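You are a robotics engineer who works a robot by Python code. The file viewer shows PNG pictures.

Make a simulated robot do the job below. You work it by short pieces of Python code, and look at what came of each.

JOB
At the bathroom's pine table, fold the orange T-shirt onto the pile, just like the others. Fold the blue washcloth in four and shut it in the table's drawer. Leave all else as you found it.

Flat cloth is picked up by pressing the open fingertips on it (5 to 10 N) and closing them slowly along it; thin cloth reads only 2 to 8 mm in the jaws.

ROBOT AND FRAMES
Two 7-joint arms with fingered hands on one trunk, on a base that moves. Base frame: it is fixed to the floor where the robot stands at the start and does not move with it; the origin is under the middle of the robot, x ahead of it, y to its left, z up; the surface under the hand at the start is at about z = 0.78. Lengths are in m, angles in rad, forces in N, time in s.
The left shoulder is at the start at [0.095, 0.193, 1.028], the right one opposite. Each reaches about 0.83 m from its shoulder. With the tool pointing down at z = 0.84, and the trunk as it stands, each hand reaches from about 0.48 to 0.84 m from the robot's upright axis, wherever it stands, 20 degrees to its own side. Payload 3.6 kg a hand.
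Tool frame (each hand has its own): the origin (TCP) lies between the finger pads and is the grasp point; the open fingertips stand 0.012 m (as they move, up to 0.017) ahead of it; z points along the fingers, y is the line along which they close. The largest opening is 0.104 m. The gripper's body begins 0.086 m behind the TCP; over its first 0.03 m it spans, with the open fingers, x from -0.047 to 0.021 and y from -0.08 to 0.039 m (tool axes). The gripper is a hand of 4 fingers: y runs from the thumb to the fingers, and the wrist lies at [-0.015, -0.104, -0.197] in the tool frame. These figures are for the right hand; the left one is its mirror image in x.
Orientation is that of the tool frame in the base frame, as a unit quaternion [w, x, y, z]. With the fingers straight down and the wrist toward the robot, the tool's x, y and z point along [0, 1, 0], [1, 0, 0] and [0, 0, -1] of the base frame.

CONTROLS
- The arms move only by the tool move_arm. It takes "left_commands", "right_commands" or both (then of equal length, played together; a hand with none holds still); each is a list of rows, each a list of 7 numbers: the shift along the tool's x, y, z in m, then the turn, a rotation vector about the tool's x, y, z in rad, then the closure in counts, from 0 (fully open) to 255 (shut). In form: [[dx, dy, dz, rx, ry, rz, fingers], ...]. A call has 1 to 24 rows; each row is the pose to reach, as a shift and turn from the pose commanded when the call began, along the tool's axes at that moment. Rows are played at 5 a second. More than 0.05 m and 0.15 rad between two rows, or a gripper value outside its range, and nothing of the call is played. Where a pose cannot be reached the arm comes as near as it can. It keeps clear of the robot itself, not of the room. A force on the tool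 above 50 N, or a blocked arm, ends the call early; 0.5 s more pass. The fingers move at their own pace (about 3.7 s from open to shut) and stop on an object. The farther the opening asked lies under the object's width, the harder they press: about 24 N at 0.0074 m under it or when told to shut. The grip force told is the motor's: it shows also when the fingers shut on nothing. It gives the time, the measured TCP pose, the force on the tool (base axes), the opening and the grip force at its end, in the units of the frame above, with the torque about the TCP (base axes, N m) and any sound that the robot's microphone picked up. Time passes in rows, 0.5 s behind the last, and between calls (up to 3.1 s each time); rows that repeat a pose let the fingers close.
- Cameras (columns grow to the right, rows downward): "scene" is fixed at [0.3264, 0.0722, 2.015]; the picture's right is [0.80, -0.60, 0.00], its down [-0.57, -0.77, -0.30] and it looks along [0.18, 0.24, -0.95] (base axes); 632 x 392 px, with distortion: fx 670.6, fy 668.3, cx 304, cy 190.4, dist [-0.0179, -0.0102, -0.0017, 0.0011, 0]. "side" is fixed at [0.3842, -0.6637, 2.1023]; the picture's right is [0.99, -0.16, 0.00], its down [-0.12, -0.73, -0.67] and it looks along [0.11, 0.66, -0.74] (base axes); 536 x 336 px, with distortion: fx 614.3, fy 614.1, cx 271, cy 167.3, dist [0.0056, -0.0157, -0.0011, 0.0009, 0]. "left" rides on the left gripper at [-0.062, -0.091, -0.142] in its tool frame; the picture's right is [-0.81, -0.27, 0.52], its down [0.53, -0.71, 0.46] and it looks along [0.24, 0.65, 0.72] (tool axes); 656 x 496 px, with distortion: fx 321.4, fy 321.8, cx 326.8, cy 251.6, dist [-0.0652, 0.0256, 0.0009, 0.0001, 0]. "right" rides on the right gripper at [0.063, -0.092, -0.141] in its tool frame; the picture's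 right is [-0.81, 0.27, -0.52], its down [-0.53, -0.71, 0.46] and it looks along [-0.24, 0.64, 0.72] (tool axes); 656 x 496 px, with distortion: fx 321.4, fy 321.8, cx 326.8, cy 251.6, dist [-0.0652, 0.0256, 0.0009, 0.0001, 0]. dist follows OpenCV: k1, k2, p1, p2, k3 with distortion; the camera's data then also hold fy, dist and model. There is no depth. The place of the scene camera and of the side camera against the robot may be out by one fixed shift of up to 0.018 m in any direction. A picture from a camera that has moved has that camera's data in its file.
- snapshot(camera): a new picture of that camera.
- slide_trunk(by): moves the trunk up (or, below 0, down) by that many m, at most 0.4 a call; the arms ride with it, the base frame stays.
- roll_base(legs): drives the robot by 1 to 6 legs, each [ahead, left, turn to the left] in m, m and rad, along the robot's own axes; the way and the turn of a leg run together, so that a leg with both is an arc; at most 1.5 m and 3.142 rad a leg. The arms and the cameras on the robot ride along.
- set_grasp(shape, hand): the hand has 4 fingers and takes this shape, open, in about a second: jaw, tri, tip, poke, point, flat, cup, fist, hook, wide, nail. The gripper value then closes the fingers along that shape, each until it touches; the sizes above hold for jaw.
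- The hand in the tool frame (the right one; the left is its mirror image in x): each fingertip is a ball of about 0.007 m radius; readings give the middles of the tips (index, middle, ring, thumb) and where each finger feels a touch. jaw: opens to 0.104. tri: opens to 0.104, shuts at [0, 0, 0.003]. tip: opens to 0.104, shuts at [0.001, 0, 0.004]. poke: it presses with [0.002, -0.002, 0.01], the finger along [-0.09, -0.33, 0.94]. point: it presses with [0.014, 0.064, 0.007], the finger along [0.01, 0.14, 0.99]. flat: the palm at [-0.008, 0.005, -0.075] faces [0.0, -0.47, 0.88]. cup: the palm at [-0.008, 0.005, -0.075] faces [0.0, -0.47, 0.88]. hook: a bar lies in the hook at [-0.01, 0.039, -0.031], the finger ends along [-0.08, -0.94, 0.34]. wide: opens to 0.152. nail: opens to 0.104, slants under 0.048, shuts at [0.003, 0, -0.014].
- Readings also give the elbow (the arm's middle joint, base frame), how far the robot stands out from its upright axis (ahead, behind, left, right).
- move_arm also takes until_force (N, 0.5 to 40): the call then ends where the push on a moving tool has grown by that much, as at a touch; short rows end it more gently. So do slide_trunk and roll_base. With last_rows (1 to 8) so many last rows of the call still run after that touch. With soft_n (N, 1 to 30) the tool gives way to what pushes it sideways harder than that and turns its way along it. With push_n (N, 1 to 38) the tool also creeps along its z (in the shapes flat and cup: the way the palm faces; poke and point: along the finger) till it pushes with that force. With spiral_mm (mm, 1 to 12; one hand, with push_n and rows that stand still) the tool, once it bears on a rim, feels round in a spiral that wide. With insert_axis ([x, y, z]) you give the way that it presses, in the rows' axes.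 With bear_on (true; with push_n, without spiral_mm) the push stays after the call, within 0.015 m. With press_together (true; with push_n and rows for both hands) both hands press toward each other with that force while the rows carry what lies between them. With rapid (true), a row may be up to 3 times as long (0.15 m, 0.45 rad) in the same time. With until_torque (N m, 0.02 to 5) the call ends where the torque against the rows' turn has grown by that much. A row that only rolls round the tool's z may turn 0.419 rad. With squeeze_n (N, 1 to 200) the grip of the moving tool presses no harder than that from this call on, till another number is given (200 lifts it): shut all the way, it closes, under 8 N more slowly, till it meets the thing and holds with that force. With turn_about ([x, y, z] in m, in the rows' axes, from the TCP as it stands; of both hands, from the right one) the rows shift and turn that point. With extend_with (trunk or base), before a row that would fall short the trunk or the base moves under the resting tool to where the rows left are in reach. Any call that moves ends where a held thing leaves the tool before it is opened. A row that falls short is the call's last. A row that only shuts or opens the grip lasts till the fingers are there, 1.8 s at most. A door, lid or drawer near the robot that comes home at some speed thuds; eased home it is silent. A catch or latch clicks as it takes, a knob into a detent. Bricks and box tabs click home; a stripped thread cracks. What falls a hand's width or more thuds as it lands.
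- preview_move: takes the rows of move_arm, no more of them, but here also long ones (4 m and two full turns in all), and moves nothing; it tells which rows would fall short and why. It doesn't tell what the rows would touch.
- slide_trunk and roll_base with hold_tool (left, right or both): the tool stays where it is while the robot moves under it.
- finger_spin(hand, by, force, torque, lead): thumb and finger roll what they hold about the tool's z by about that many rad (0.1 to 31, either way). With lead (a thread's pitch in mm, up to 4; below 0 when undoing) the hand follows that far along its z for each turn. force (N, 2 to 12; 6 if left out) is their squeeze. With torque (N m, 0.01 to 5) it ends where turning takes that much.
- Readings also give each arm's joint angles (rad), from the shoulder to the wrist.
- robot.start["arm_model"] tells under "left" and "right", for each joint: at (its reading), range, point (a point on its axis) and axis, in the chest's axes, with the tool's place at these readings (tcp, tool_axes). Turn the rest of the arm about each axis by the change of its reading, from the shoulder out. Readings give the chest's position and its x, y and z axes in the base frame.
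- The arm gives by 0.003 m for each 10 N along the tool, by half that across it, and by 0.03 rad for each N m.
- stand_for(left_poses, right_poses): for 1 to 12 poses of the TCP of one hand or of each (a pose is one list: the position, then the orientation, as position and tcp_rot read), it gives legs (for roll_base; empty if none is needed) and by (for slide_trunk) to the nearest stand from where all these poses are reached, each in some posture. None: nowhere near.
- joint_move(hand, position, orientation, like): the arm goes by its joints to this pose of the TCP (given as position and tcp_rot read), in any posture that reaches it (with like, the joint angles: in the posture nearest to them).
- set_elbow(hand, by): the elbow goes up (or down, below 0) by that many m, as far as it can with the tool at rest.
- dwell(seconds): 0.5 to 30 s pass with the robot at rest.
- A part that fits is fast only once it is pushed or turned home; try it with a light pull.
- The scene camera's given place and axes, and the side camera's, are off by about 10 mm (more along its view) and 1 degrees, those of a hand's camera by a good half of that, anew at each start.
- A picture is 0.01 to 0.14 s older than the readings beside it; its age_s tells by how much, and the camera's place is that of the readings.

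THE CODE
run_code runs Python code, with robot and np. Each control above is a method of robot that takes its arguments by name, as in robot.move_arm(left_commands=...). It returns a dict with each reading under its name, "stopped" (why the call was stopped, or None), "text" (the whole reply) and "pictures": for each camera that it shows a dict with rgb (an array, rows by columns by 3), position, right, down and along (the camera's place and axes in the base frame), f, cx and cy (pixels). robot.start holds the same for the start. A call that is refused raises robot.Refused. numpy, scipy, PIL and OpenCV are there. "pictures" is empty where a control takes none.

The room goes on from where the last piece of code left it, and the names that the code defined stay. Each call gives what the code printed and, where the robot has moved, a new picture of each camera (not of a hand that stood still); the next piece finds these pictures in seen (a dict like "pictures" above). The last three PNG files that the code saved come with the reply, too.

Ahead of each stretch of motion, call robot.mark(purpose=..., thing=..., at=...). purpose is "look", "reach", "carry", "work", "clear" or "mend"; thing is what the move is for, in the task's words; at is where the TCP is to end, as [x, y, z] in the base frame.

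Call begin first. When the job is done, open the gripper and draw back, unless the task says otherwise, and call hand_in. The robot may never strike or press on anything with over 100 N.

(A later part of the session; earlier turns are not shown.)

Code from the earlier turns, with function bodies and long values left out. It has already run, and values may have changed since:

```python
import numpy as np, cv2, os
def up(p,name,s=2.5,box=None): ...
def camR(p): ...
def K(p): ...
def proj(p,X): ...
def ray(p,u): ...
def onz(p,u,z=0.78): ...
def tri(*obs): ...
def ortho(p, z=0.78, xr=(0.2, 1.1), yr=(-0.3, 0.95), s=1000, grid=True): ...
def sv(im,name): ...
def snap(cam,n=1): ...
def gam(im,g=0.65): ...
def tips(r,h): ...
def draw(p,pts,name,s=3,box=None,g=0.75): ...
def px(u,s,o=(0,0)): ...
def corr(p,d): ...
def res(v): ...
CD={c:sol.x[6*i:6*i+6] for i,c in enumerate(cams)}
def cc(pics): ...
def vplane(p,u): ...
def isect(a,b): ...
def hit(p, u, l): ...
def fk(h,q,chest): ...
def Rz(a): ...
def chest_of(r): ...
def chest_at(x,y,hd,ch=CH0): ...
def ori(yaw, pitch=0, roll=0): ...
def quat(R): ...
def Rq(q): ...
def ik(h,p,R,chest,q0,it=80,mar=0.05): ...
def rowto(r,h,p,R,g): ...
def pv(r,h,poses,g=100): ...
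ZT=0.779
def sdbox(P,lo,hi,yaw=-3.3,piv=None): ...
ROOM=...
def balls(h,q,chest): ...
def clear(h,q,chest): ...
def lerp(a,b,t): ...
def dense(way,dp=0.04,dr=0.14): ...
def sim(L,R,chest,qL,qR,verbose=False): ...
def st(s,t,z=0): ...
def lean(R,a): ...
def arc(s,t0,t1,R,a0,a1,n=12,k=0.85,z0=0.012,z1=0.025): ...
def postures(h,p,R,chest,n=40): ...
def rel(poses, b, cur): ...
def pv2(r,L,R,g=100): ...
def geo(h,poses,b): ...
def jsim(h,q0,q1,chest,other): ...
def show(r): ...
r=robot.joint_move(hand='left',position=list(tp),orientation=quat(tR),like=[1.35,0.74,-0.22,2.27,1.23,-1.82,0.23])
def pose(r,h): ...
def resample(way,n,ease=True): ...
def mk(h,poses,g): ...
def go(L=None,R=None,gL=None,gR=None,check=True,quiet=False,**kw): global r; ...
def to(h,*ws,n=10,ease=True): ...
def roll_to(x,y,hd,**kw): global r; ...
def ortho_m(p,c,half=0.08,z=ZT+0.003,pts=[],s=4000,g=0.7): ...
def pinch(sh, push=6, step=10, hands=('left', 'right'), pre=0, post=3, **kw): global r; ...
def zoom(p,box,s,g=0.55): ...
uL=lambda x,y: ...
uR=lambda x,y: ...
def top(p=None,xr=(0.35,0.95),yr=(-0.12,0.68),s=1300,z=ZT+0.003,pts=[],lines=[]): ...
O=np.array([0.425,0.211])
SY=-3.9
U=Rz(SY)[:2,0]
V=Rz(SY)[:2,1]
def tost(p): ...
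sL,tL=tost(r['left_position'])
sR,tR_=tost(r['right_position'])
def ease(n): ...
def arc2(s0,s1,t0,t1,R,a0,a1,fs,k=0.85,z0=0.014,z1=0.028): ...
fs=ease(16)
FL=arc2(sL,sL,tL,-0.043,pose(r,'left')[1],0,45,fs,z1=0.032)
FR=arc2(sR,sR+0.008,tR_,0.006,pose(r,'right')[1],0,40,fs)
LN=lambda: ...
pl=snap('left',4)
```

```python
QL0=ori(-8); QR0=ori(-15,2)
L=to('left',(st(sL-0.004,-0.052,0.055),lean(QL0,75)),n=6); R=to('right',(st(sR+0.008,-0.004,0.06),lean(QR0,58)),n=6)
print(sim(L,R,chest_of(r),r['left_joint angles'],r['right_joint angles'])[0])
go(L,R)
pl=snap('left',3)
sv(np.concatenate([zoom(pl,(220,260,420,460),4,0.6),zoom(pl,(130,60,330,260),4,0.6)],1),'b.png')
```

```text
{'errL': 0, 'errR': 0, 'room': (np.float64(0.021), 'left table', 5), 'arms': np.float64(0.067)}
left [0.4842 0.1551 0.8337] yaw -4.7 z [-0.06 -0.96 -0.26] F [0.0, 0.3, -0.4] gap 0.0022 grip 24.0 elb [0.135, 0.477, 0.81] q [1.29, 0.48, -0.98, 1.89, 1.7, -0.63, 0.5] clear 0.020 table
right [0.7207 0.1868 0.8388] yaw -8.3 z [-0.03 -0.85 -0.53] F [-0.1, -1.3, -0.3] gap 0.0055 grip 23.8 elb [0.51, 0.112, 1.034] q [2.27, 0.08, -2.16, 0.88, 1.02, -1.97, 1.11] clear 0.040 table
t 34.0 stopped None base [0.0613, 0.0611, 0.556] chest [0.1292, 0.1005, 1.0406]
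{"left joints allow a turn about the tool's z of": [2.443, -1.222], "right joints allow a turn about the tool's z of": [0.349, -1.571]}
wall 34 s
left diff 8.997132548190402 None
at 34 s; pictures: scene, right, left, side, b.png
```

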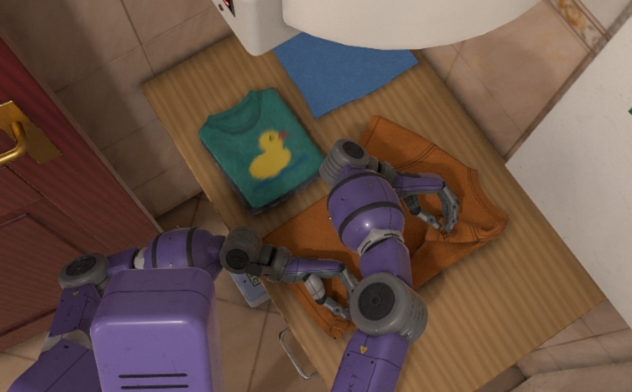

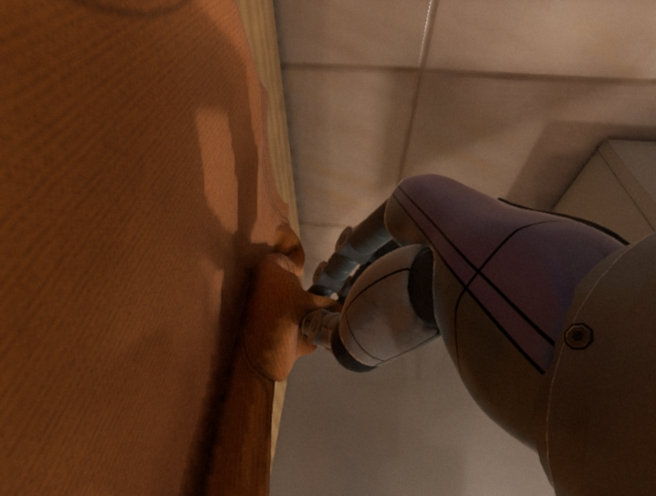

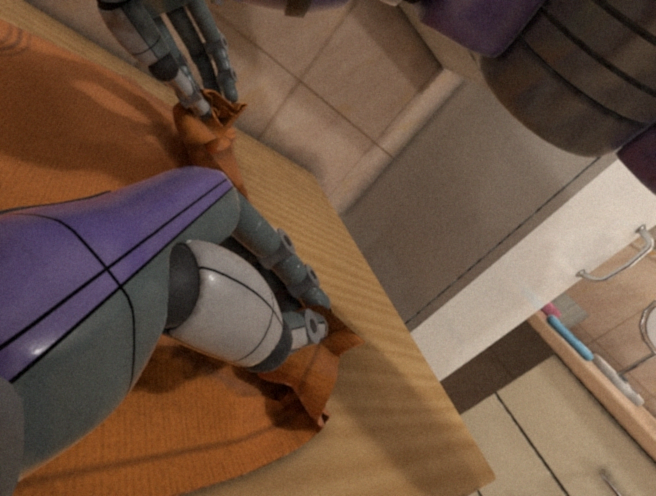

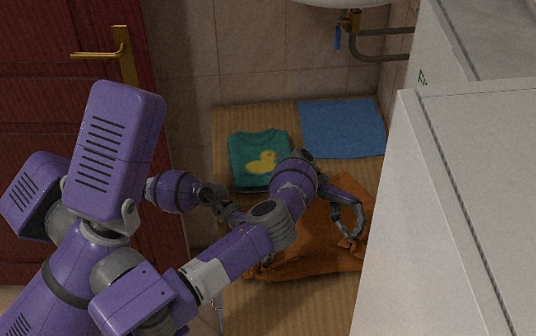

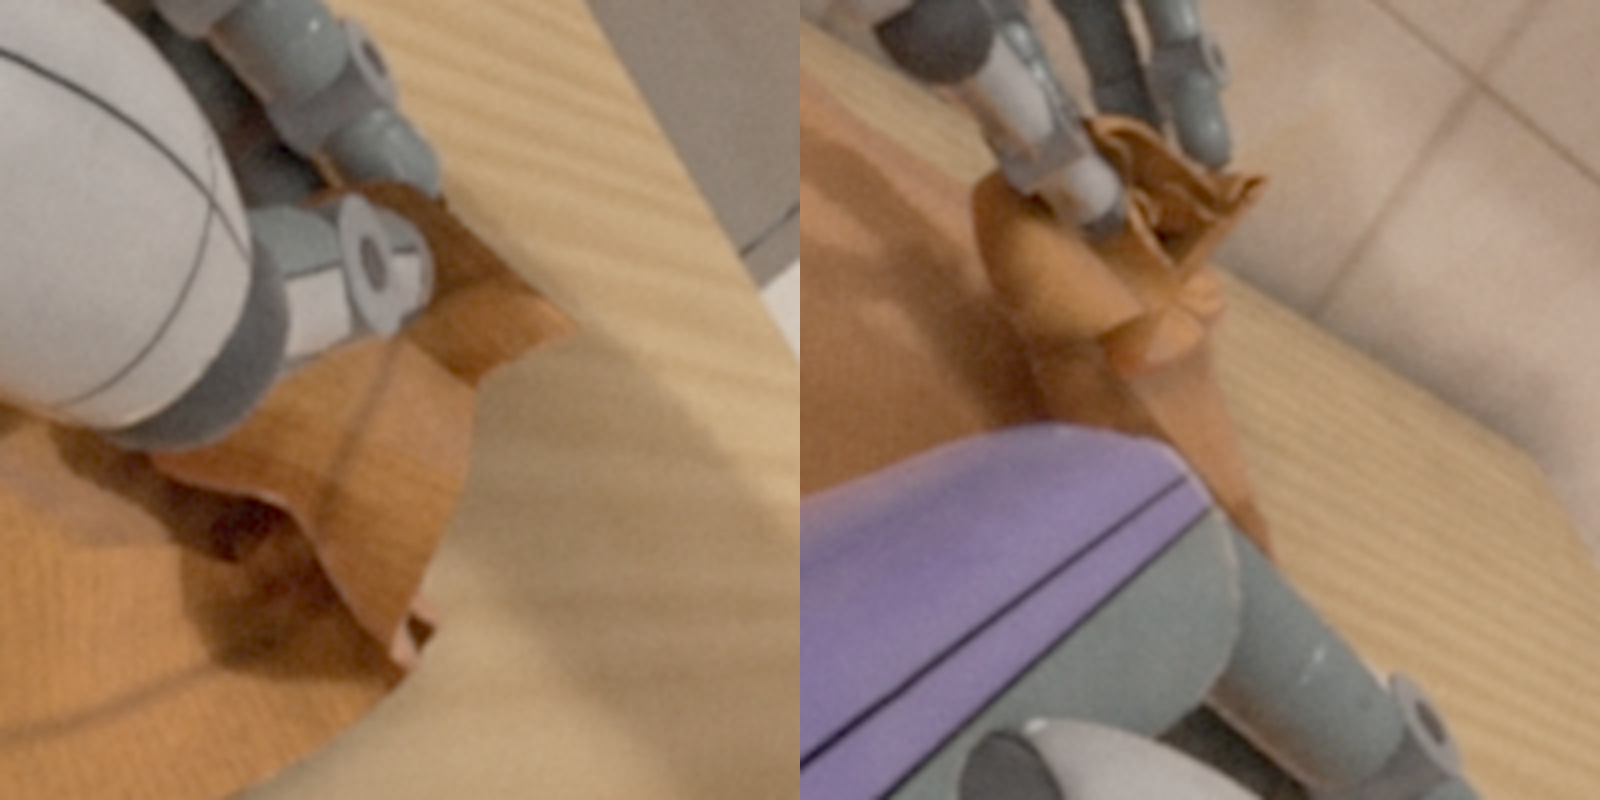

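```python
a=top(corr(snap('scene',2),CD['scene']),xr=(0.38,0.92),yr=(0.03,0.42),s=1600,pts=[r['left_position'],r['right_position']],lines=LN())
b=top(corr(snap('side',4),CD['side']),xr=(0.38,0.92),yr=(0.03,0.42),s=1600,pts=[r['left_position'],r['right_position']],lines=LN())
sv(np.concatenate([a,gam(b,0.8)],1),'a.png')
```

```text
scene diff 0.8412070524412296 None
side diff 3.00344816098081 None
at 34 s; pictures: a.png
```

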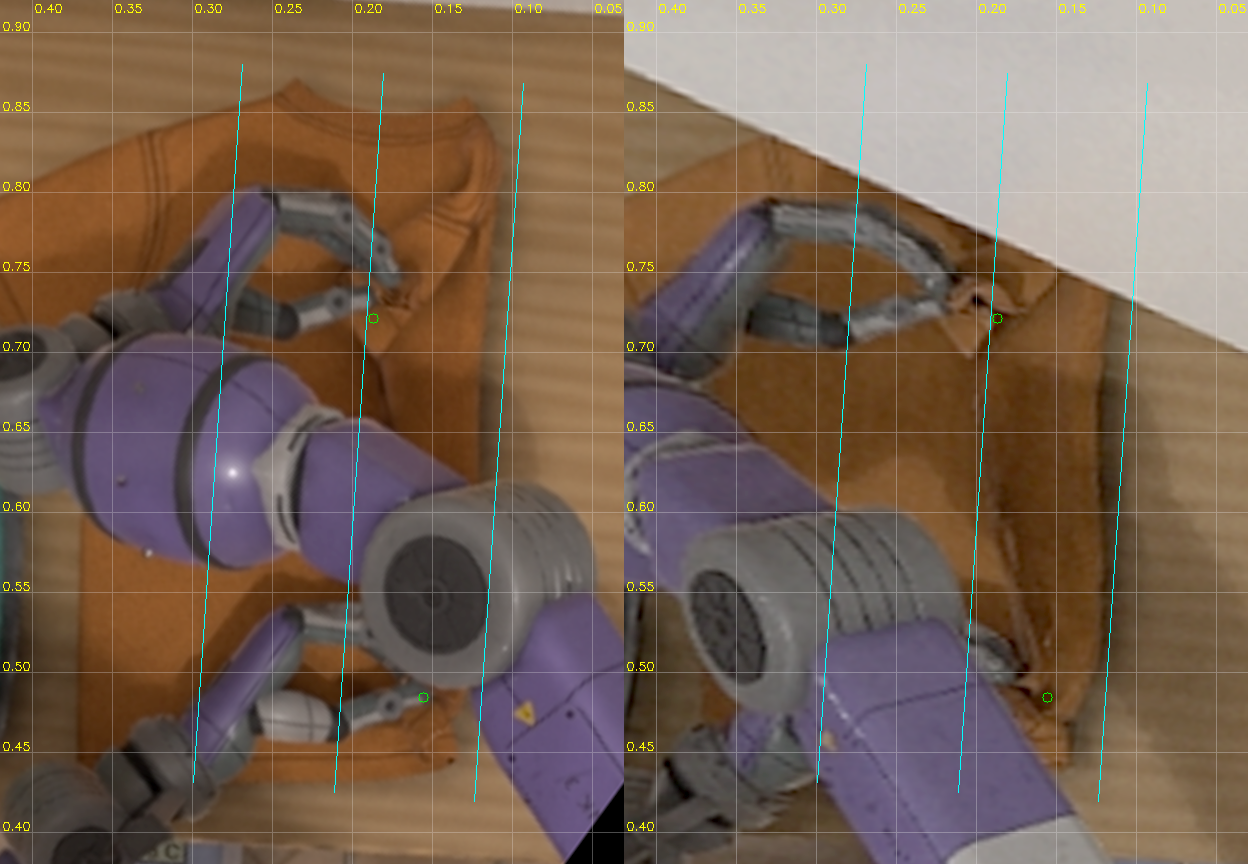

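```python
L=to('left',(st(sL-0.006,-0.026,0.05),lean(QL0,72)),n=4,ease=False); R=to('right',(st(sR+0.01,0.018,0.046),lean(QR0,52)),n=4,ease=False)
L+=resample([L[-1],(st(sL-0.008,0.0,0.052),lean(QL0,66)),(st(sL-0.005,0.03,0.08),lean(QL0,40))],8,False)
R+=resample([R[-1],(st(sR+0.012,0.04,0.05),lean(QR0,42)),(st(sR+0.012,0.07,0.08),lean(QR0,15))],8,False)
g=[255,255,255,235,220,205,190,175,160,150,145,145]
print(sim(L,R,chest_of(r),r['left_joint angles'],r['right_joint angles'])[0])
robot.mark(purpose='clear',thing='orange T-shirt: let the right side fall flat',at=list(R[-1][0]))
go(L,R,g,g)
def both(xr=(0.38,0.92),yr=(0.03,0.48),s=1500,pts=[],lines=[],z=ZT+0.003):
    a=top(corr(snap('scene'),CD['scene']),xr,yr,s,z,pts,lines); b=top(corr(snap('side'),CD['side']),xr,yr,s,z,pts,lines)
    return np.concatenate([a,gam(b,0.8)],1)
sv(both(lines=LN()),'a.png')
```

```text
{'errL': 0, 'errR': 0, 'room': (np.float64(0.022), 'left table', 0), 'arms': np.float64(0.071)}
left [0.4889 0.2365 0.8591] yaw -7.1 z [-0.05 -0.64 -0.76] F [-0.4, 0.3, 0.0] gap 0.0437 grip 0.1 elb [0.163, 0.535, 0.908] q [1.7, 0.61, -1.06, 2.0, 1.4, -0.97, 0.75] clear 0.039 door
right [0.7288 0.2611 0.8587] yaw -13.7 z [ 0.02 -0.27 -0.96] F [0.3, -0.4, -0.1] gap 0.0442 grip 0.1 elb [0.536, 0.051, 1.078] q [2.4, 0.3, -1.88, 1.16, 1.12, -1.7, 1.54] clear 0.100 heater
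t 36.9 stopped None base [0.0613, 0.0611, 0.556] chest [0.1295, 0.1009, 1.0393]
{"left joints allow a turn about the tool's z of": [2.269, -1.396], "right joints allow a turn about the tool's z of": [0.698, -2.094]}
wall 68 s
at 37 s; pictures: scene, right, left, side, a.png
```

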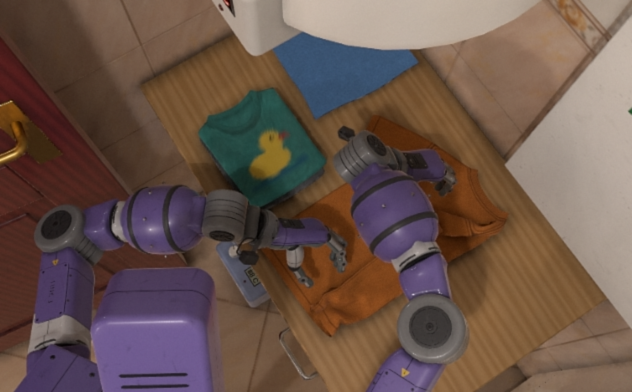

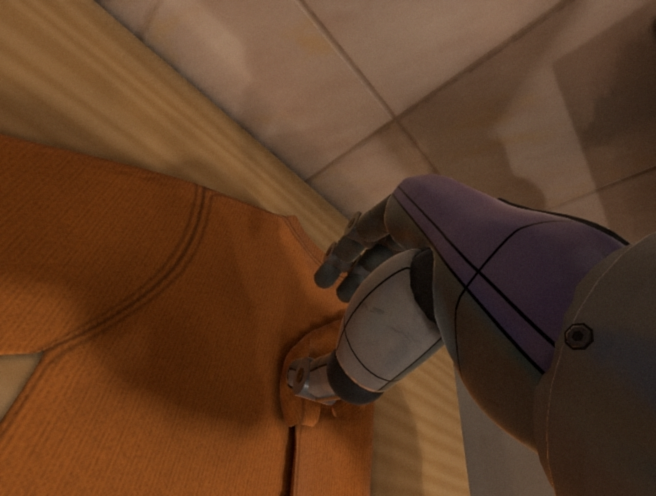

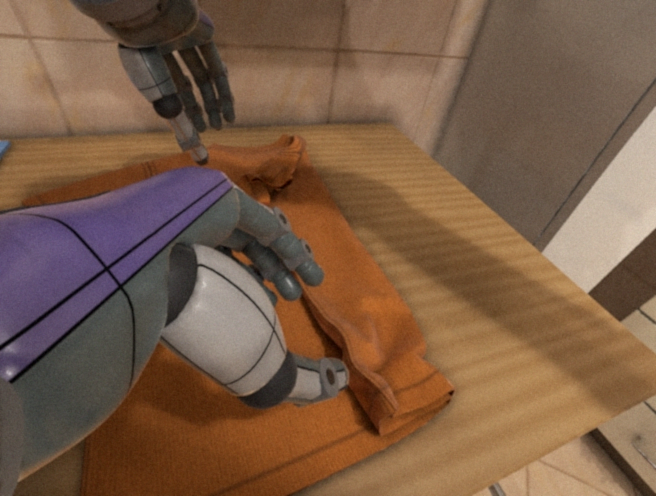

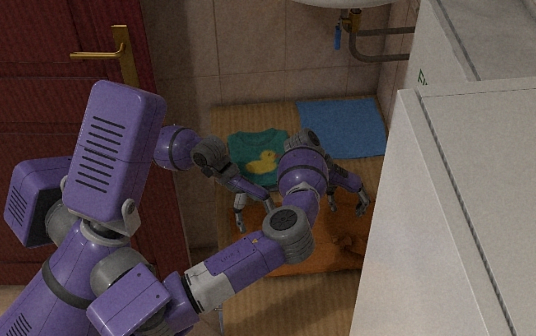

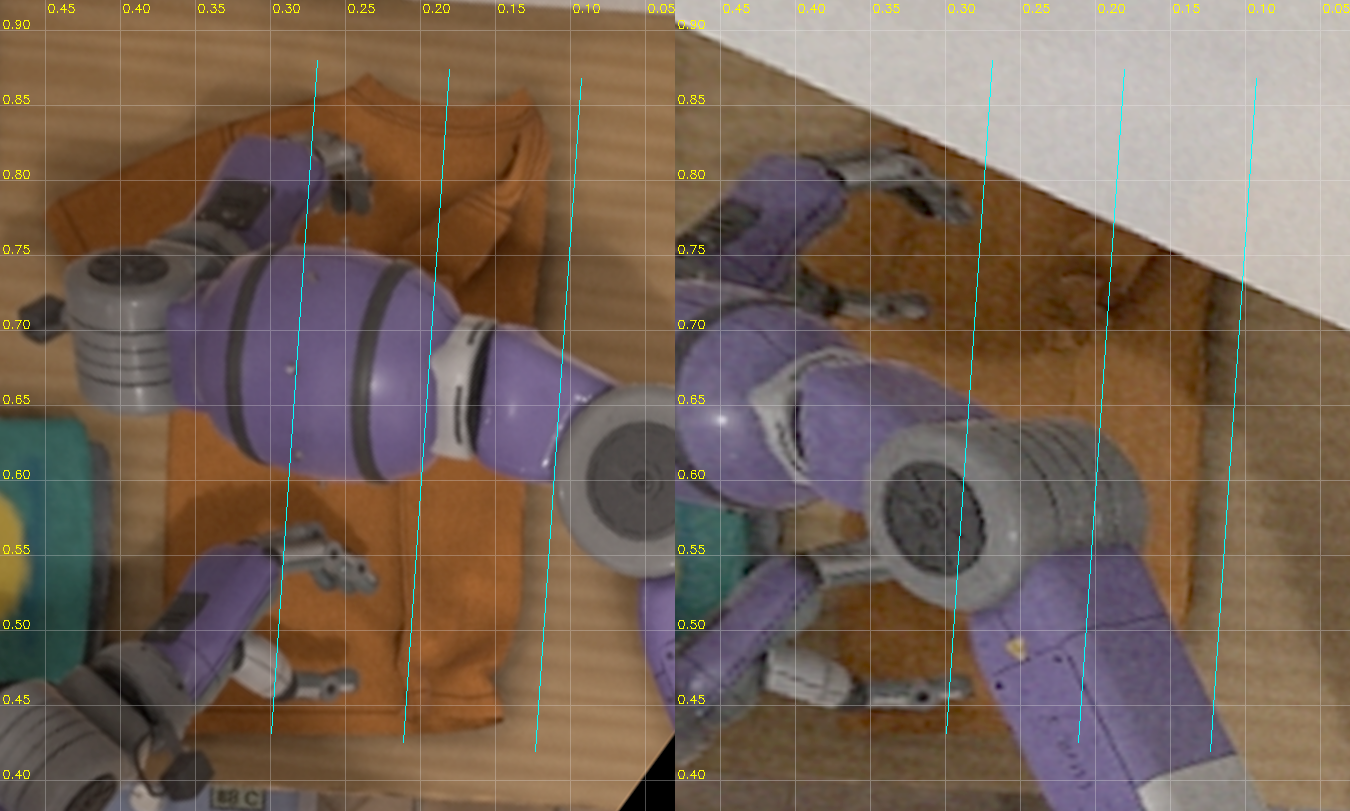

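```python
pl=snap('left',5); pr=snap('right',4); psd=snap('side',5)
sv(np.concatenate([zoom(pl,(200,120,330,250),6,0.6),zoom(pr,(250,300,380,430),6,0.55)],1),'a.png')
sv(np.concatenate([zoom(psd,(315,215,380,280),12,0.5),zoom(seen['scene'],(430,185,508,263),10,0.6)],1),'b.png')
```

```text
left diff 3.4859465152111198 None
right diff 2.905699867230527 None
side diff 3.002543088130775 None
at 37 s; pictures: a.png, b.png
```

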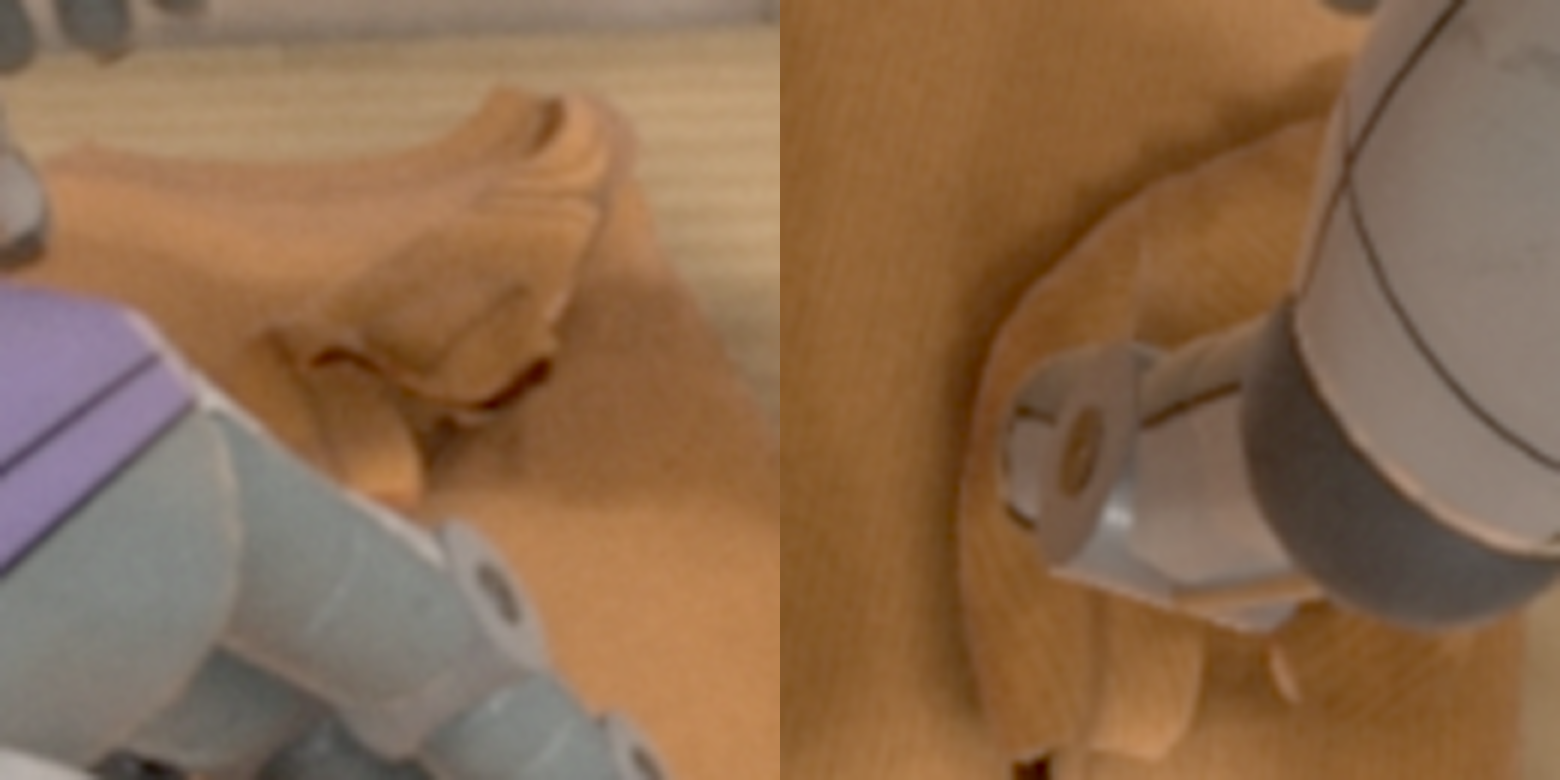

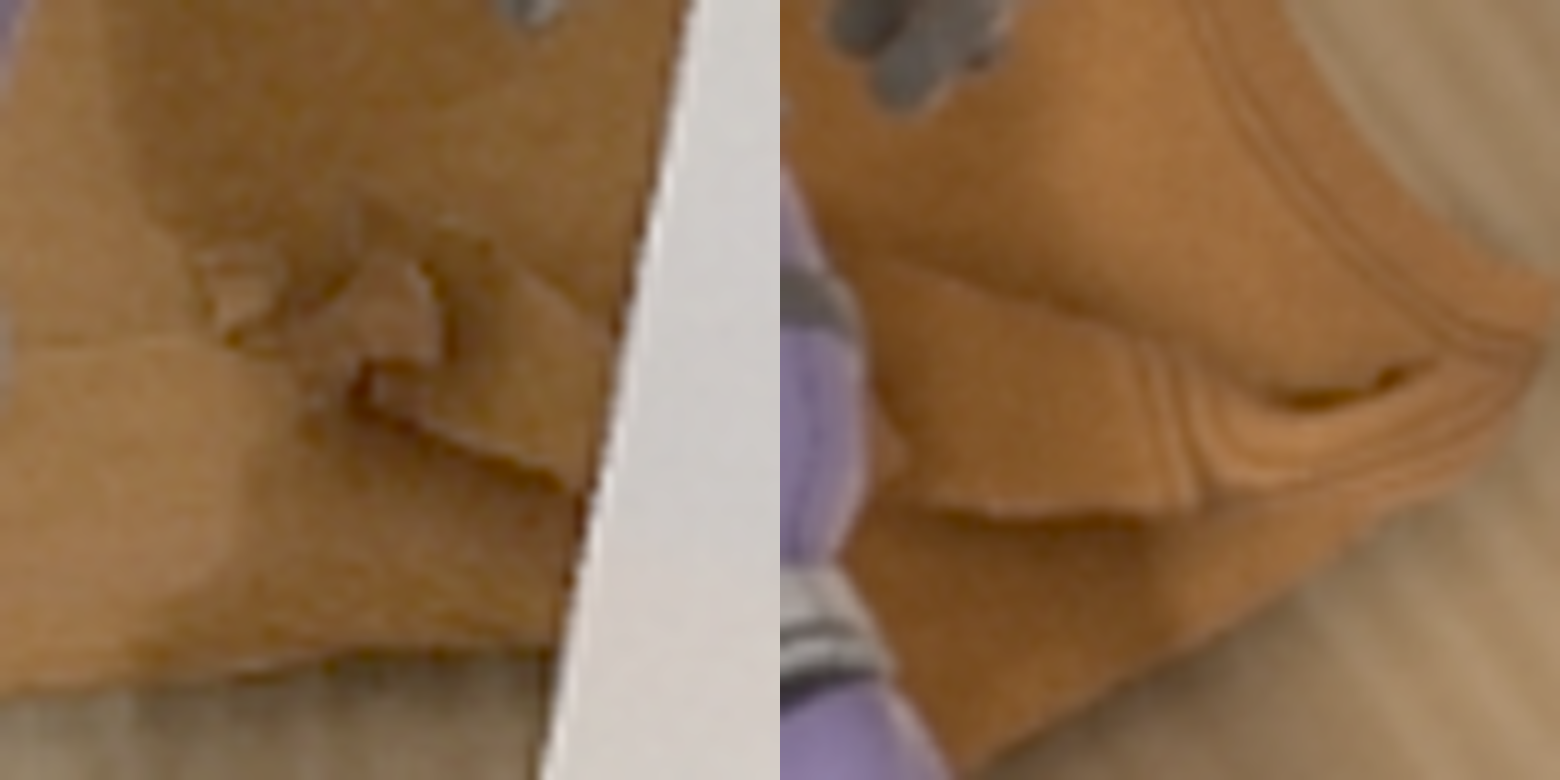

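```python
C=cc({'left':pl,'right':pr,'side':psd,'scene':seen['scene']})
ul=lambda x,y:px((x,y),6,(200,120)); ur=lambda x,y:px((x-780,y),6,(250,300)); us=lambda x,y:px((x,y),12,(315,215)); uc=lambda x,y:px((x-780,y),10,(430,185))
print('opening end',tri((C['left'],ul(550,370)),(C['side'],us(370,390))))
print('inner tip',tri((C['left'],ul(415,500)),(C['side'],us(232,335)),(C['right'],ur(1170,755))))
print('seam',tri((C['left'],ul(600,205)),(C['scene'],uc(1200,500))))
print('neck tip',tri((C['left'],ul(505,90)),(C['scene'],uc(1560,290))))
print('left neck tip',tri((C['left'],ul(85,142)),(C['scene'],px((1190,420),2.5))))
```

```text
opening end (array([0.7082, 0.1725, 0.807 ]), [array([-2. , -1.9]), array([-0.6,  1.1])])
inner tip (array([0.6886, 0.2017, 0.7951]), [array([ 0.6, -1.7]), array([0.3, 0.1]), array([-3. ,  2.3])])
seam (array([0.767 , 0.1384, 0.8063]), [array([-0.2, -0.1]), array([0. , 0.1])])
neck tip (array([0.8554, 0.1303, 0.7932]), [array([0.1, 0. ]), array([-0. , -0.1])])
left neck tip (array([0.8705, 0.2362, 0.7827]), [array([-2.5, -0.5]), array([0.7, 1.6])])
at 37 s; pictures: none, as the robot has not moved
```

```python
robot.mark(purpose='mend',thing='orange T-shirt: straighten the right sleeve',at=[0.705,0.135,0.86])
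R=to('right',(np.array([0.705,0.135,0.86]),ori(50,1)),n=11)
print(sim(None,R,chest_of(r),r['left_joint angles'],r['right_joint angles'])[0])
go(None,R)
pl=snap('left',4); pr=snap('right',4); psd=snap('side',4); psc=snap('scene',2)
C=cc({'left':pl,'right':pr,'side':psd,'scene':psc})
sv(np.concatenate([ortho_m(C['scene'],(0.765,0.19),0.11,ZT+0.02,s=3500),ortho_m(C['right'],(0.765,0.19),0.11,ZT+0.02,s=3500)],1),'a.png')
```

```text
{'errL': 0, 'errR': 0, 'room': (np.float64(0.039), 'left door', 10), 'arms': np.float64(0.08)}
left [0.4891 0.2363 0.8592] yaw -7.1 z [-0.05 -0.64 -0.76] F [-0.6, 0.4, -0.1] gap 0.0438 grip 0.0 elb [0.163, 0.535, 0.909] q [1.69, 0.61, -1.06, 1.99, 1.4, -0.97, 0.74] clear 0.039 door
right [0.7049 0.1347 0.86  ] yaw 50.0 z [ 0.01  0.01 -1.  ] F [-0.2, 0.2, 0.0] gap 0.0443 grip 0.2 elb [0.513, -0.214, 1.058] q [2.44, 1.18, -1.79, 1.82, 1.42, -0.93, 0.4] clear 0.062 wcab
t 39.4 stopped None base [0.0613, 0.0611, 0.556] chest [0.1291, 0.1004, 1.0413]
{"right joints allow a turn about the tool's z of": [3.142, -2.094]}
wall 5 s
left diff 6.686529840348807 None
right diff 13.185964340742197 None
side diff 3.0070443911395404 None
scene diff 0.8387017781796263 None
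at 39 s; pictures: scene, right, side, a.png
```

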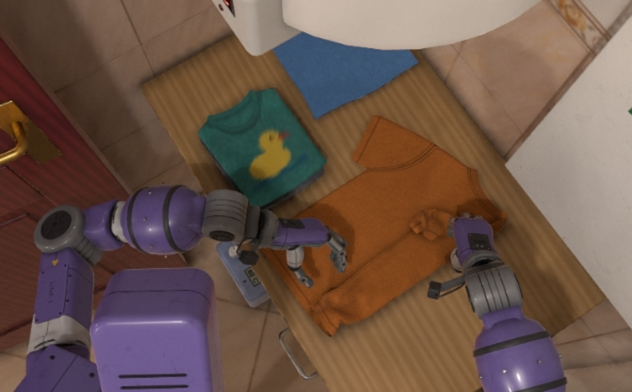

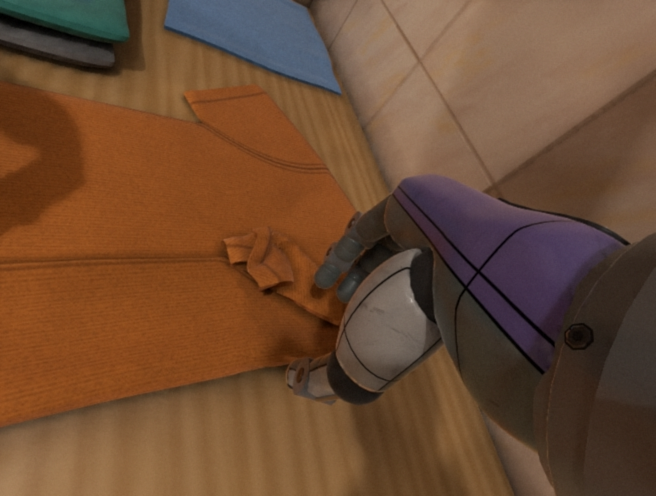

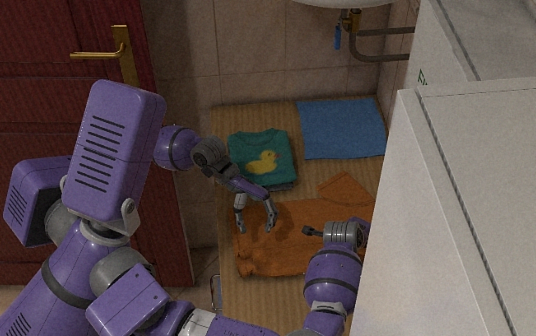

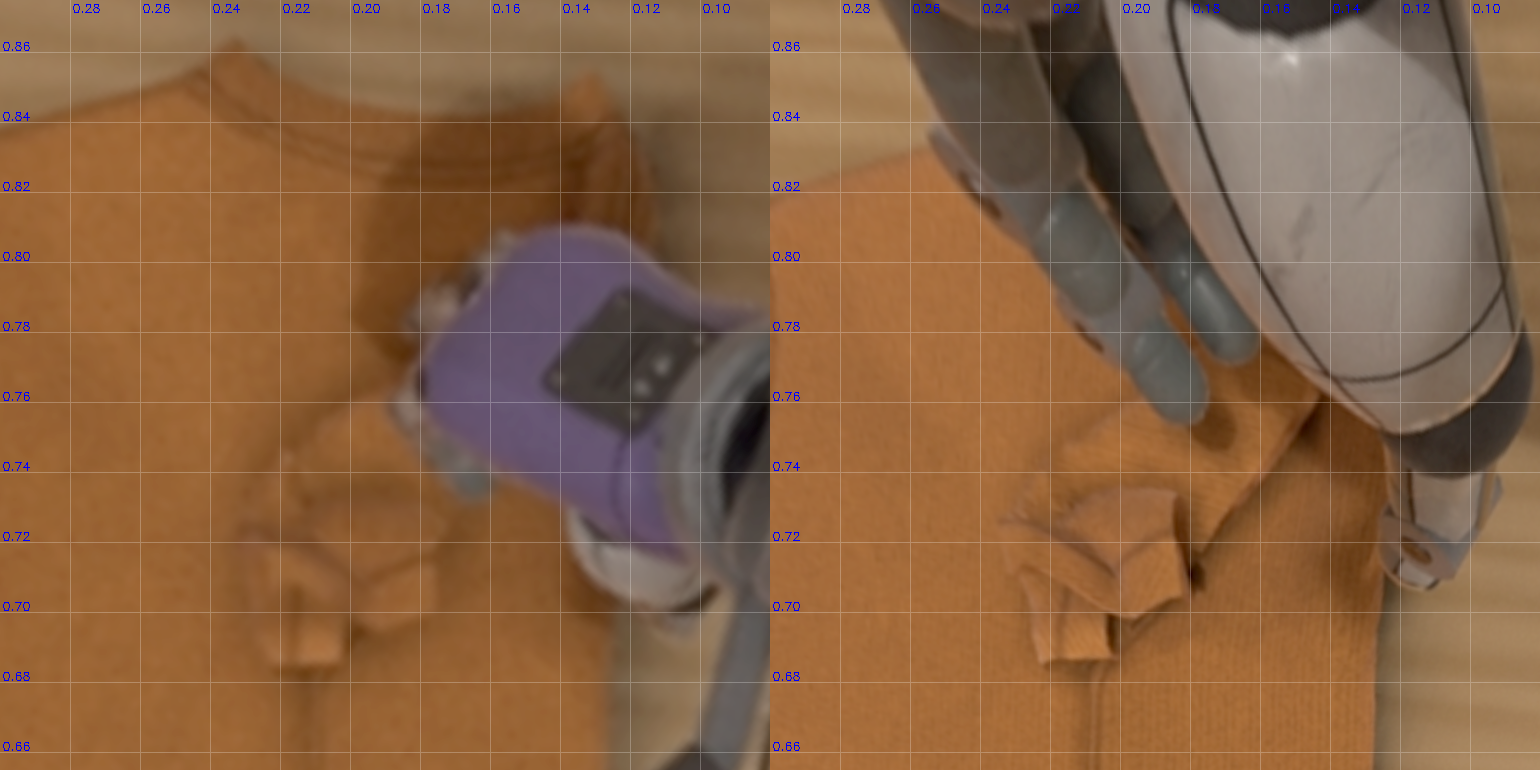

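```python
Q=ori(75,25); th=Q@np.array([0,-0.03,0.003])
W=[(np.array([x,y,ZT+h])-th,Q) for x,y,h in[(0.701,0.145,0.045),(0.704,0.158,0.023),(0.711,0.195,0.025),(0.721,0.235,0.031),(0.732,0.275,0.021),(0.736,0.295,0.05)]]
R=to('right',W[0],W[1],n=8,ease=False)+resample(W[1:],12,False)
print(sim(None,R,chest_of(r),r['left_joint angles'],r['right_joint angles'])[0])
robot.mark(purpose='mend',thing='orange T-shirt: straighten the right sleeve',at=list(R[-1][0]))
go(None,R)
pl=snap('left',3); sv(zoom(pl,(150,100,350,250),5,0.6),'a.png')
```

```text
{'errL': 0, 'errR': 0, 'room': (np.float64(0.039), 'left door', 0), 'arms': np.float64(0.137)}
left [0.489  0.2365 0.8592] yaw -7.1 z [-0.05 -0.64 -0.76] F [-0.2, 0.1, -0.3] gap 0.0438 grip 0.0 elb [0.163, 0.535, 0.909] q [1.69, 0.61, -1.06, 1.99, 1.4, -0.97, 0.74] clear 0.039 door
right [0.7434 0.3199 0.8433] yaw 74.9 z [ 0.1   0.4  -0.91] F [-0.1, 0.3, -0.2] gap 0.0443 grip 0.0 elb [0.555, -0.095, 1.019] q [2.18, 0.78, -1.69, 1.31, 2.09, -0.41, -0.57] clear 0.059 wcab
t 43.8 stopped None base [0.0613, 0.0611, 0.556] chest [0.1291, 0.1007, 1.041]
{"right joints allow a turn about the tool's z of": [0.0, -0.873]}
wall 24 s
left diff 5.804468266456858 None
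at 44 s; pictures: scene, right, side, a.png
```

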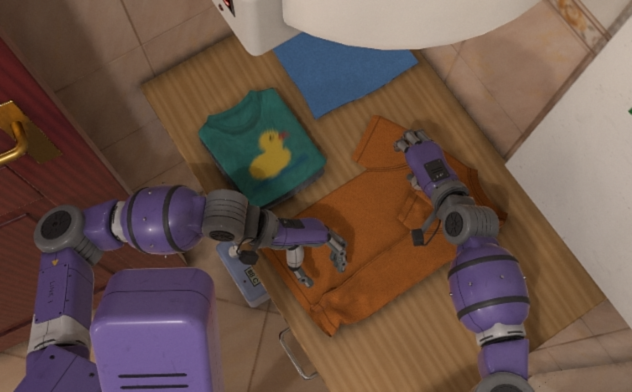

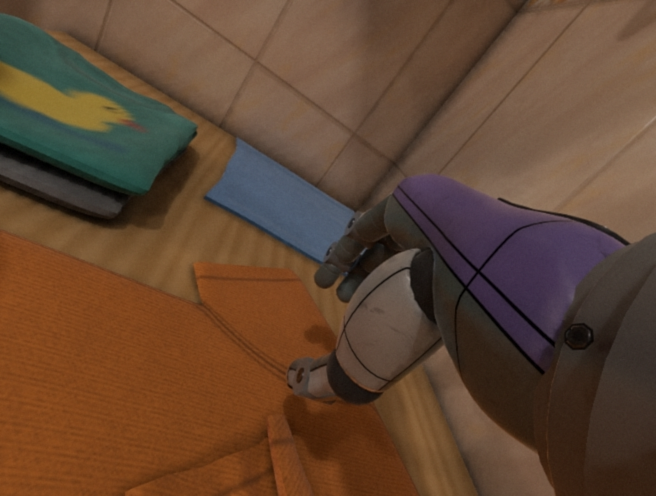

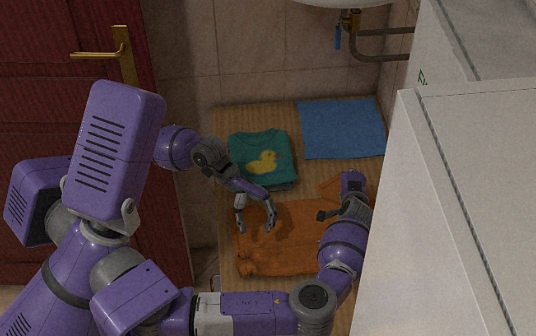

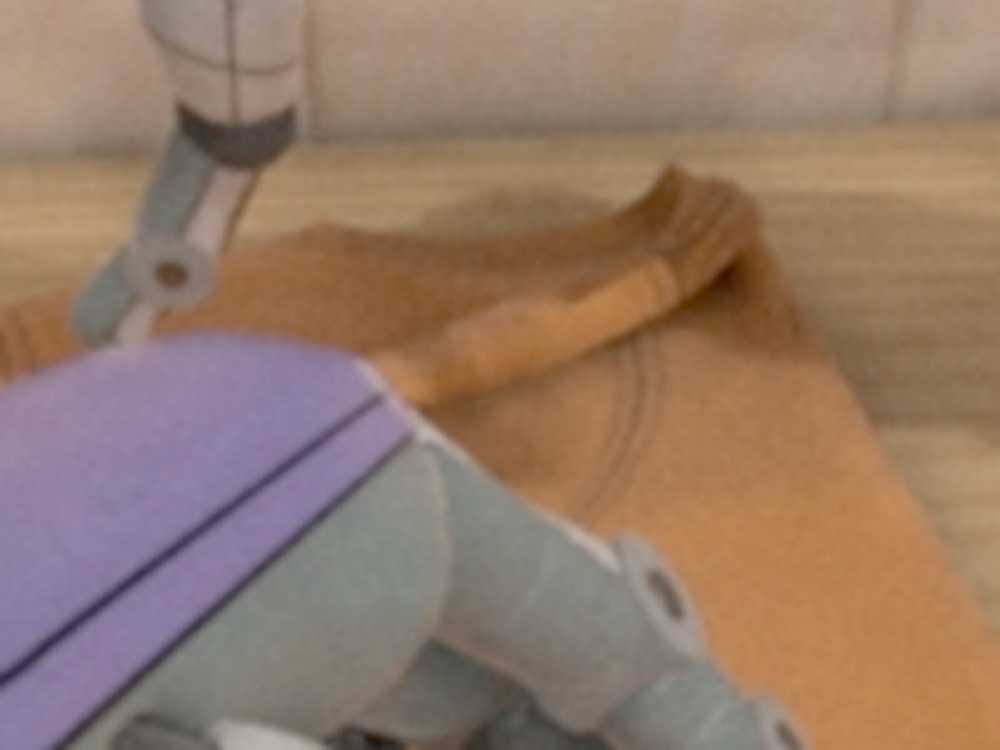

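```python
pr=snap('right',4); psc=snap('scene',2); C=cc({'right':pr,'scene':psc,'left':pl})
sv(np.concatenate([ortho_m(C['scene'],(0.74,0.29),0.19,ZT+0.005,s=2000),ortho_m(C['right'],(0.74,0.29),0.19,ZT+0.005,s=2000)],1),'a.png')
```

```text
right diff 11.93843942597692 None
scene diff 0.8396476470334969 None
at 44 s; pictures: a.png
```

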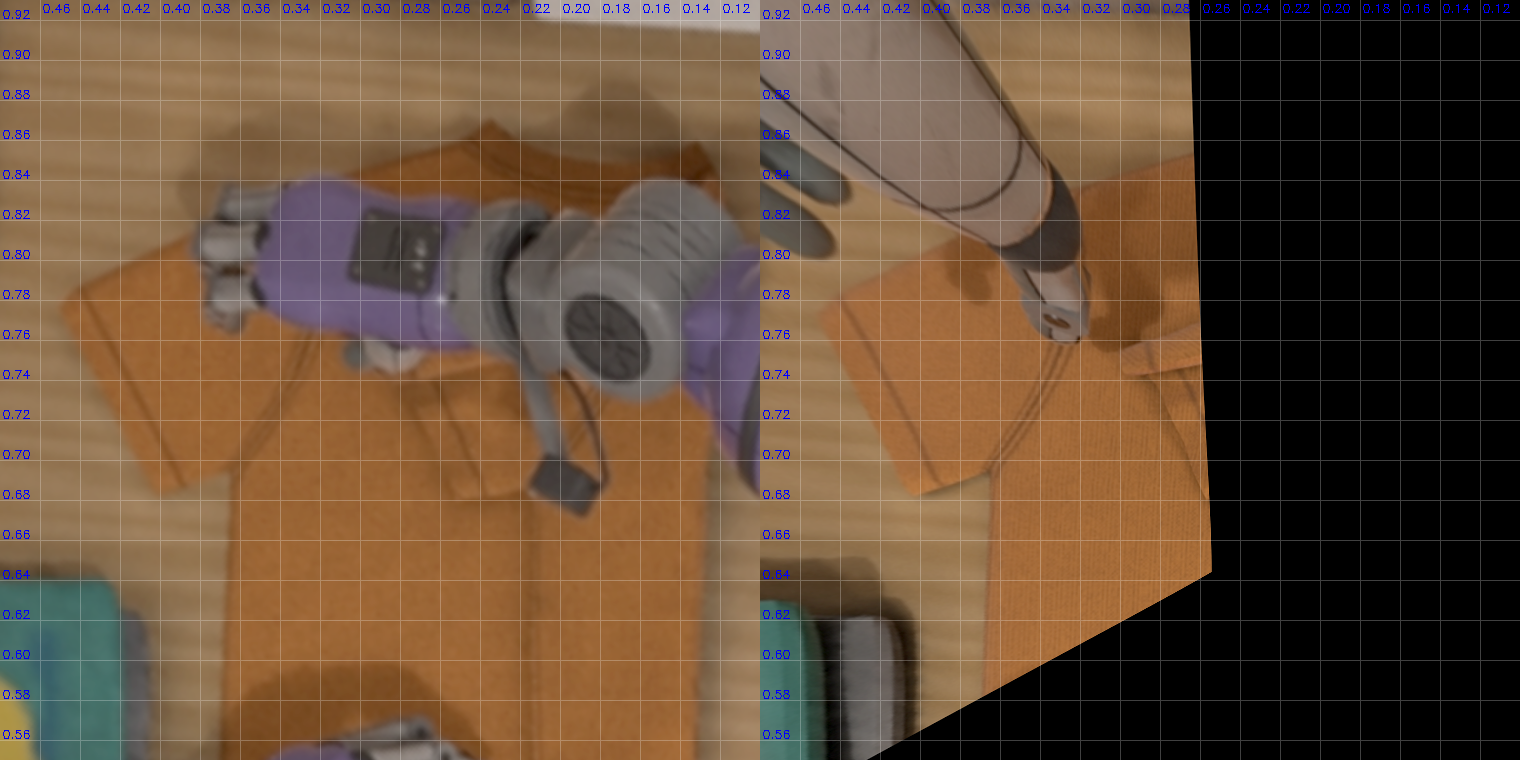

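```python
def P3(x,y,h): return np.array([x,y,ZT+h])
keyL=[(P3(0.448,0.355,0.014),ori(-90,3)),(P3(0.448,0.30,0.05),ori(-90,-15)),(P3(0.448,0.265,0.035),ori(-90,-30)),(P3(0.448,0.21,0.03),ori(-90,0))]
keyR=[(P3(0.764,0.42,0.014),ori(75,2)),(P3(0.755,0.29,0.11),ori(72,15,10)),(P3(0.75,0.19,0.04),ori(70,28,10)),(P3(0.75,0.13,0.03),ori(70,0,10))]
keyR2=[(P3(0.455,0.225,0.014),ori(165,0)),(P3(0.5,0.25,0.2),ori(120,0)),(P3(0.548,0.4,0.25),ori(85,0)),(P3(0.548,0.6,0.055),ori(75,0))]
def elbows(h,poses,b):
    ch=chest_at(*b); m=1 if h=='right' else -1; sh=ch[1]@[0.02,-0.1926*m,0]+ch[0]; out=[]
    for p,R in poses:
        w=p+R@[-0.015*m,-0.104,-0.197]; D=np.linalg.norm(w-sh); u=(w-sh)/D
        a=(0.313**2-0.289**2+D*D)/(2*D); rr=np.sqrt(max(0.313**2-a*a,0)); o=np.cross(u,[0,0,1])*m; o/=np.linalg.norm(o); dn=np.cross(u,o)*m
        if dn[2]>0: dn=-dn
        row=[]
        for sw in(0,25,50):
            e=sh+a*u+rr*(np.cos(np.radians(sw))*o+np.sin(np.radians(sw))*dn)
            pts=np.array([sh+(e-sh)*t for t in np.linspace(0,1,5)]+[e+(w-e)*t for t in np.linspace(0,0.9,6)])
            row.append(round(float(min(f(pts).min() for f in ROOM.values())-0.062),3))
        out.append(row)
    return out
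for b in[(0.11,0.03,45),(0.13,0.03,50),(0.13,0.05,45),(0.15,0.05,50),(0.12,0.06,50)]:
    print(b,'L',geo('left',keyL,b),'R',geo('right',keyR,b),'R2',geo('right',keyR2,b)); print('    ',elbows('left',keyL,b),elbows('right',keyR,b))
```

```text
(0.11, 0.03, 45) L [(0.48, 15), (0.44, 29), (0.42, 42), (0.43, 34)] R [(0.56, -6), (0.47, -23), (0.43, -39), (0.45, -38)] R2 [(0.35, 0), (0.36, -5), (0.45, 9), (0.58, 22)]
     [[0.053, 0.065, 0.094], [0.053, 0.082, 0.117], [0.085, 0.113, 0.093], [0.075, 0.095, 0.092]] [[0.06, 0.072, 0.079], [-0.015, -0.01, -0.004], [0.079, 0.074, 0.012], [0.015, 0.023, 0.03]]
(0.13, 0.03, 50) L [(0.48, 20), (0.44, 33), (0.42, 46), (0.43, 38)] R [(0.53, -11), (0.44, -29), (0.4, -46), (0.42, -45)] R2 [(0.32, -3), (0.33, -10), (0.43, 5), (0.55, 19)]
     [[0.057, 0.069, 0.097], [0.055, 0.086, 0.117], [0.086, 0.115, 0.093], [0.078, 0.098, 0.092]] [[0.051, 0.068, 0.054], [-0.016, -0.011, -0.004], [0.078, 0.072, 0.004], [0.015, 0.024, 0.023]]
(0.13, 0.05, 45) L [(0.46, 16), (0.41, 31), (0.4, 44), (0.41, 36)] R [(0.53, -6), (0.45, -25), (0.41, -42), (0.43, -40)] R2 [(0.32, 0), (0.33, -6), (0.43, 9), (0.55, 23)]
     [[0.026, 0.045, 0.082], [0.041, 0.058, 0.104], [0.073, 0.094, 0.08], [0.05, 0.071, 0.083]] [[0.053, 0.069, 0.056], [-0.016, -0.01, -0.004], [0.079, 0.072, 0.005], [0.015, 0.024, 0.023]]
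(0.15, 0.05, 50) L [(0.46, 20), (0.41, 35), (0.4, 48), (0.4, 40)] R [(0.5, -11), (0.42, -31), (0.38, -49), (0.4, -47)] R2 [(0.29, -3), (0.3, -10), (0.4, 6), (0.53, 20)]
     [[0.031, 0.05, 0.085], [0.042, 0.062, 0.104], [0.075, 0.096, 0.08], [0.053, 0.075, 0.083]] [[0.043, 0.066, 0.036], [-0.017, -0.011, -0.004], [0.079, 0.069, -0.002], [0.015, 0.024, 0.015]]
(0.12, 0.06, 50) L [(0.48, 23), (0.44, 37), (0.43, 50), (0.43, 42)] R [(0.52, -14), (0.44, -34), (0.41, -51), (0.43, -49)] R2 [(0.31, -8), (0.32, -16), (0.41, 1), (0.53, 17)]
     [[0.035, 0.052, 0.084], [0.046, 0.069, 0.116], [0.082, 0.105, 0.093], [0.063, 0.083, 0.092]] [[0.053, 0.07, 0.047], [-0.015, -0.009, -0.003], [0.079, 0.07, -0.003], [0.016, 0.024, 0.018]]
at 44 s; pictures: none, as the robot has not moved
```

```python
robot.mark(purpose='reach',thing='orange T-shirt, left hem corner and left sleeve',at=list(P3(0.764,0.42,0.045)))
roll_to(0.12,0.03,48,hold_tool='both')
L=to('left',(P3(0.448,0.352,0.045),ori(-90,3)),n=14); R=to('right',(P3(0.764,0.418,0.045),ori(75,1.5)),n=14)
print(sim(L,R,chest_of(r),r['left_joint angles'],r['right_joint angles'])[0])
go(L,R)
def handviews(half=0.08,name='a.png',z=ZT+0.003,hs=('left','right')):
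    ims=[ortho_m(corr(snap(h),CD[h]),r[h+'_position'],half,z,pts=tips(r,h),s=int(320/half)) for h in hs]; sv(np.concatenate(ims,1),name)
handviews()
```

```text
left [0.4884 0.2381 0.8594] yaw -6.8 z [-0.05 -0.64 -0.77] F [-0.2, 0.2, -0.2] gap 0.0438 grip 0.1 elb [0.143, 0.495, 0.903] q [1.73, 0.41, -1.11, 1.93, 1.51, -1.04, 0.59] clear 0.080 door
right [0.7429 0.3224 0.8433] yaw 75.3 z [ 0.11  0.41 -0.91] F [0.5, 0.5, -0.2] gap 0.0443 grip 0.1 elb [0.627, -0.117, 1.062] q [2.59, 1.19, -2.21, 1.77, 1.43, -0.19, 0.24] clear 0.039 wcab
t 46.8 stopped None base [0.1183, 0.0298, 0.845] chest [0.1738, 0.0866, 1.0398]
{'errL': 0, 'errR': 0, 'room': (np.float64(0.013), 'right wcab', 10), 'arms': np.float64(0.137)}
left [0.4475 0.3524 0.8238] yaw -90.0 z [-0.   -0.05 -1.  ] F [-0.1, 0.0, -0.1] gap 0.0438 grip 0.0 elb [0.187, 0.487, 0.931] q [1.84, 0.29, -1.05, 1.46, 1.85, -1.73, -1.23] clear 0.052 door
right [0.7633 0.418  0.8238] yaw 75.2 z [ 0.01  0.03 -1.  ] F [0.1, 0.2, -0.3] gap 0.0443 grip 0.1 elb [0.63, 0.048, 1.061] q [2.38, 0.68, -1.94, 1.12, 1.88, -0.73, -0.12] clear 0.019 wcab
t 50.0 stopped None base [0.1184, 0.0299, 0.845] chest [0.1737, 0.0868, 1.0399]
{"left joints allow a turn about the tool's z of": [1.92, -3.84], "right joints allow a turn about the tool's z of": [1.92, -0.524]}
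wall 4 s
at 50 s; pictures: scene, right, left, side, a.png
```

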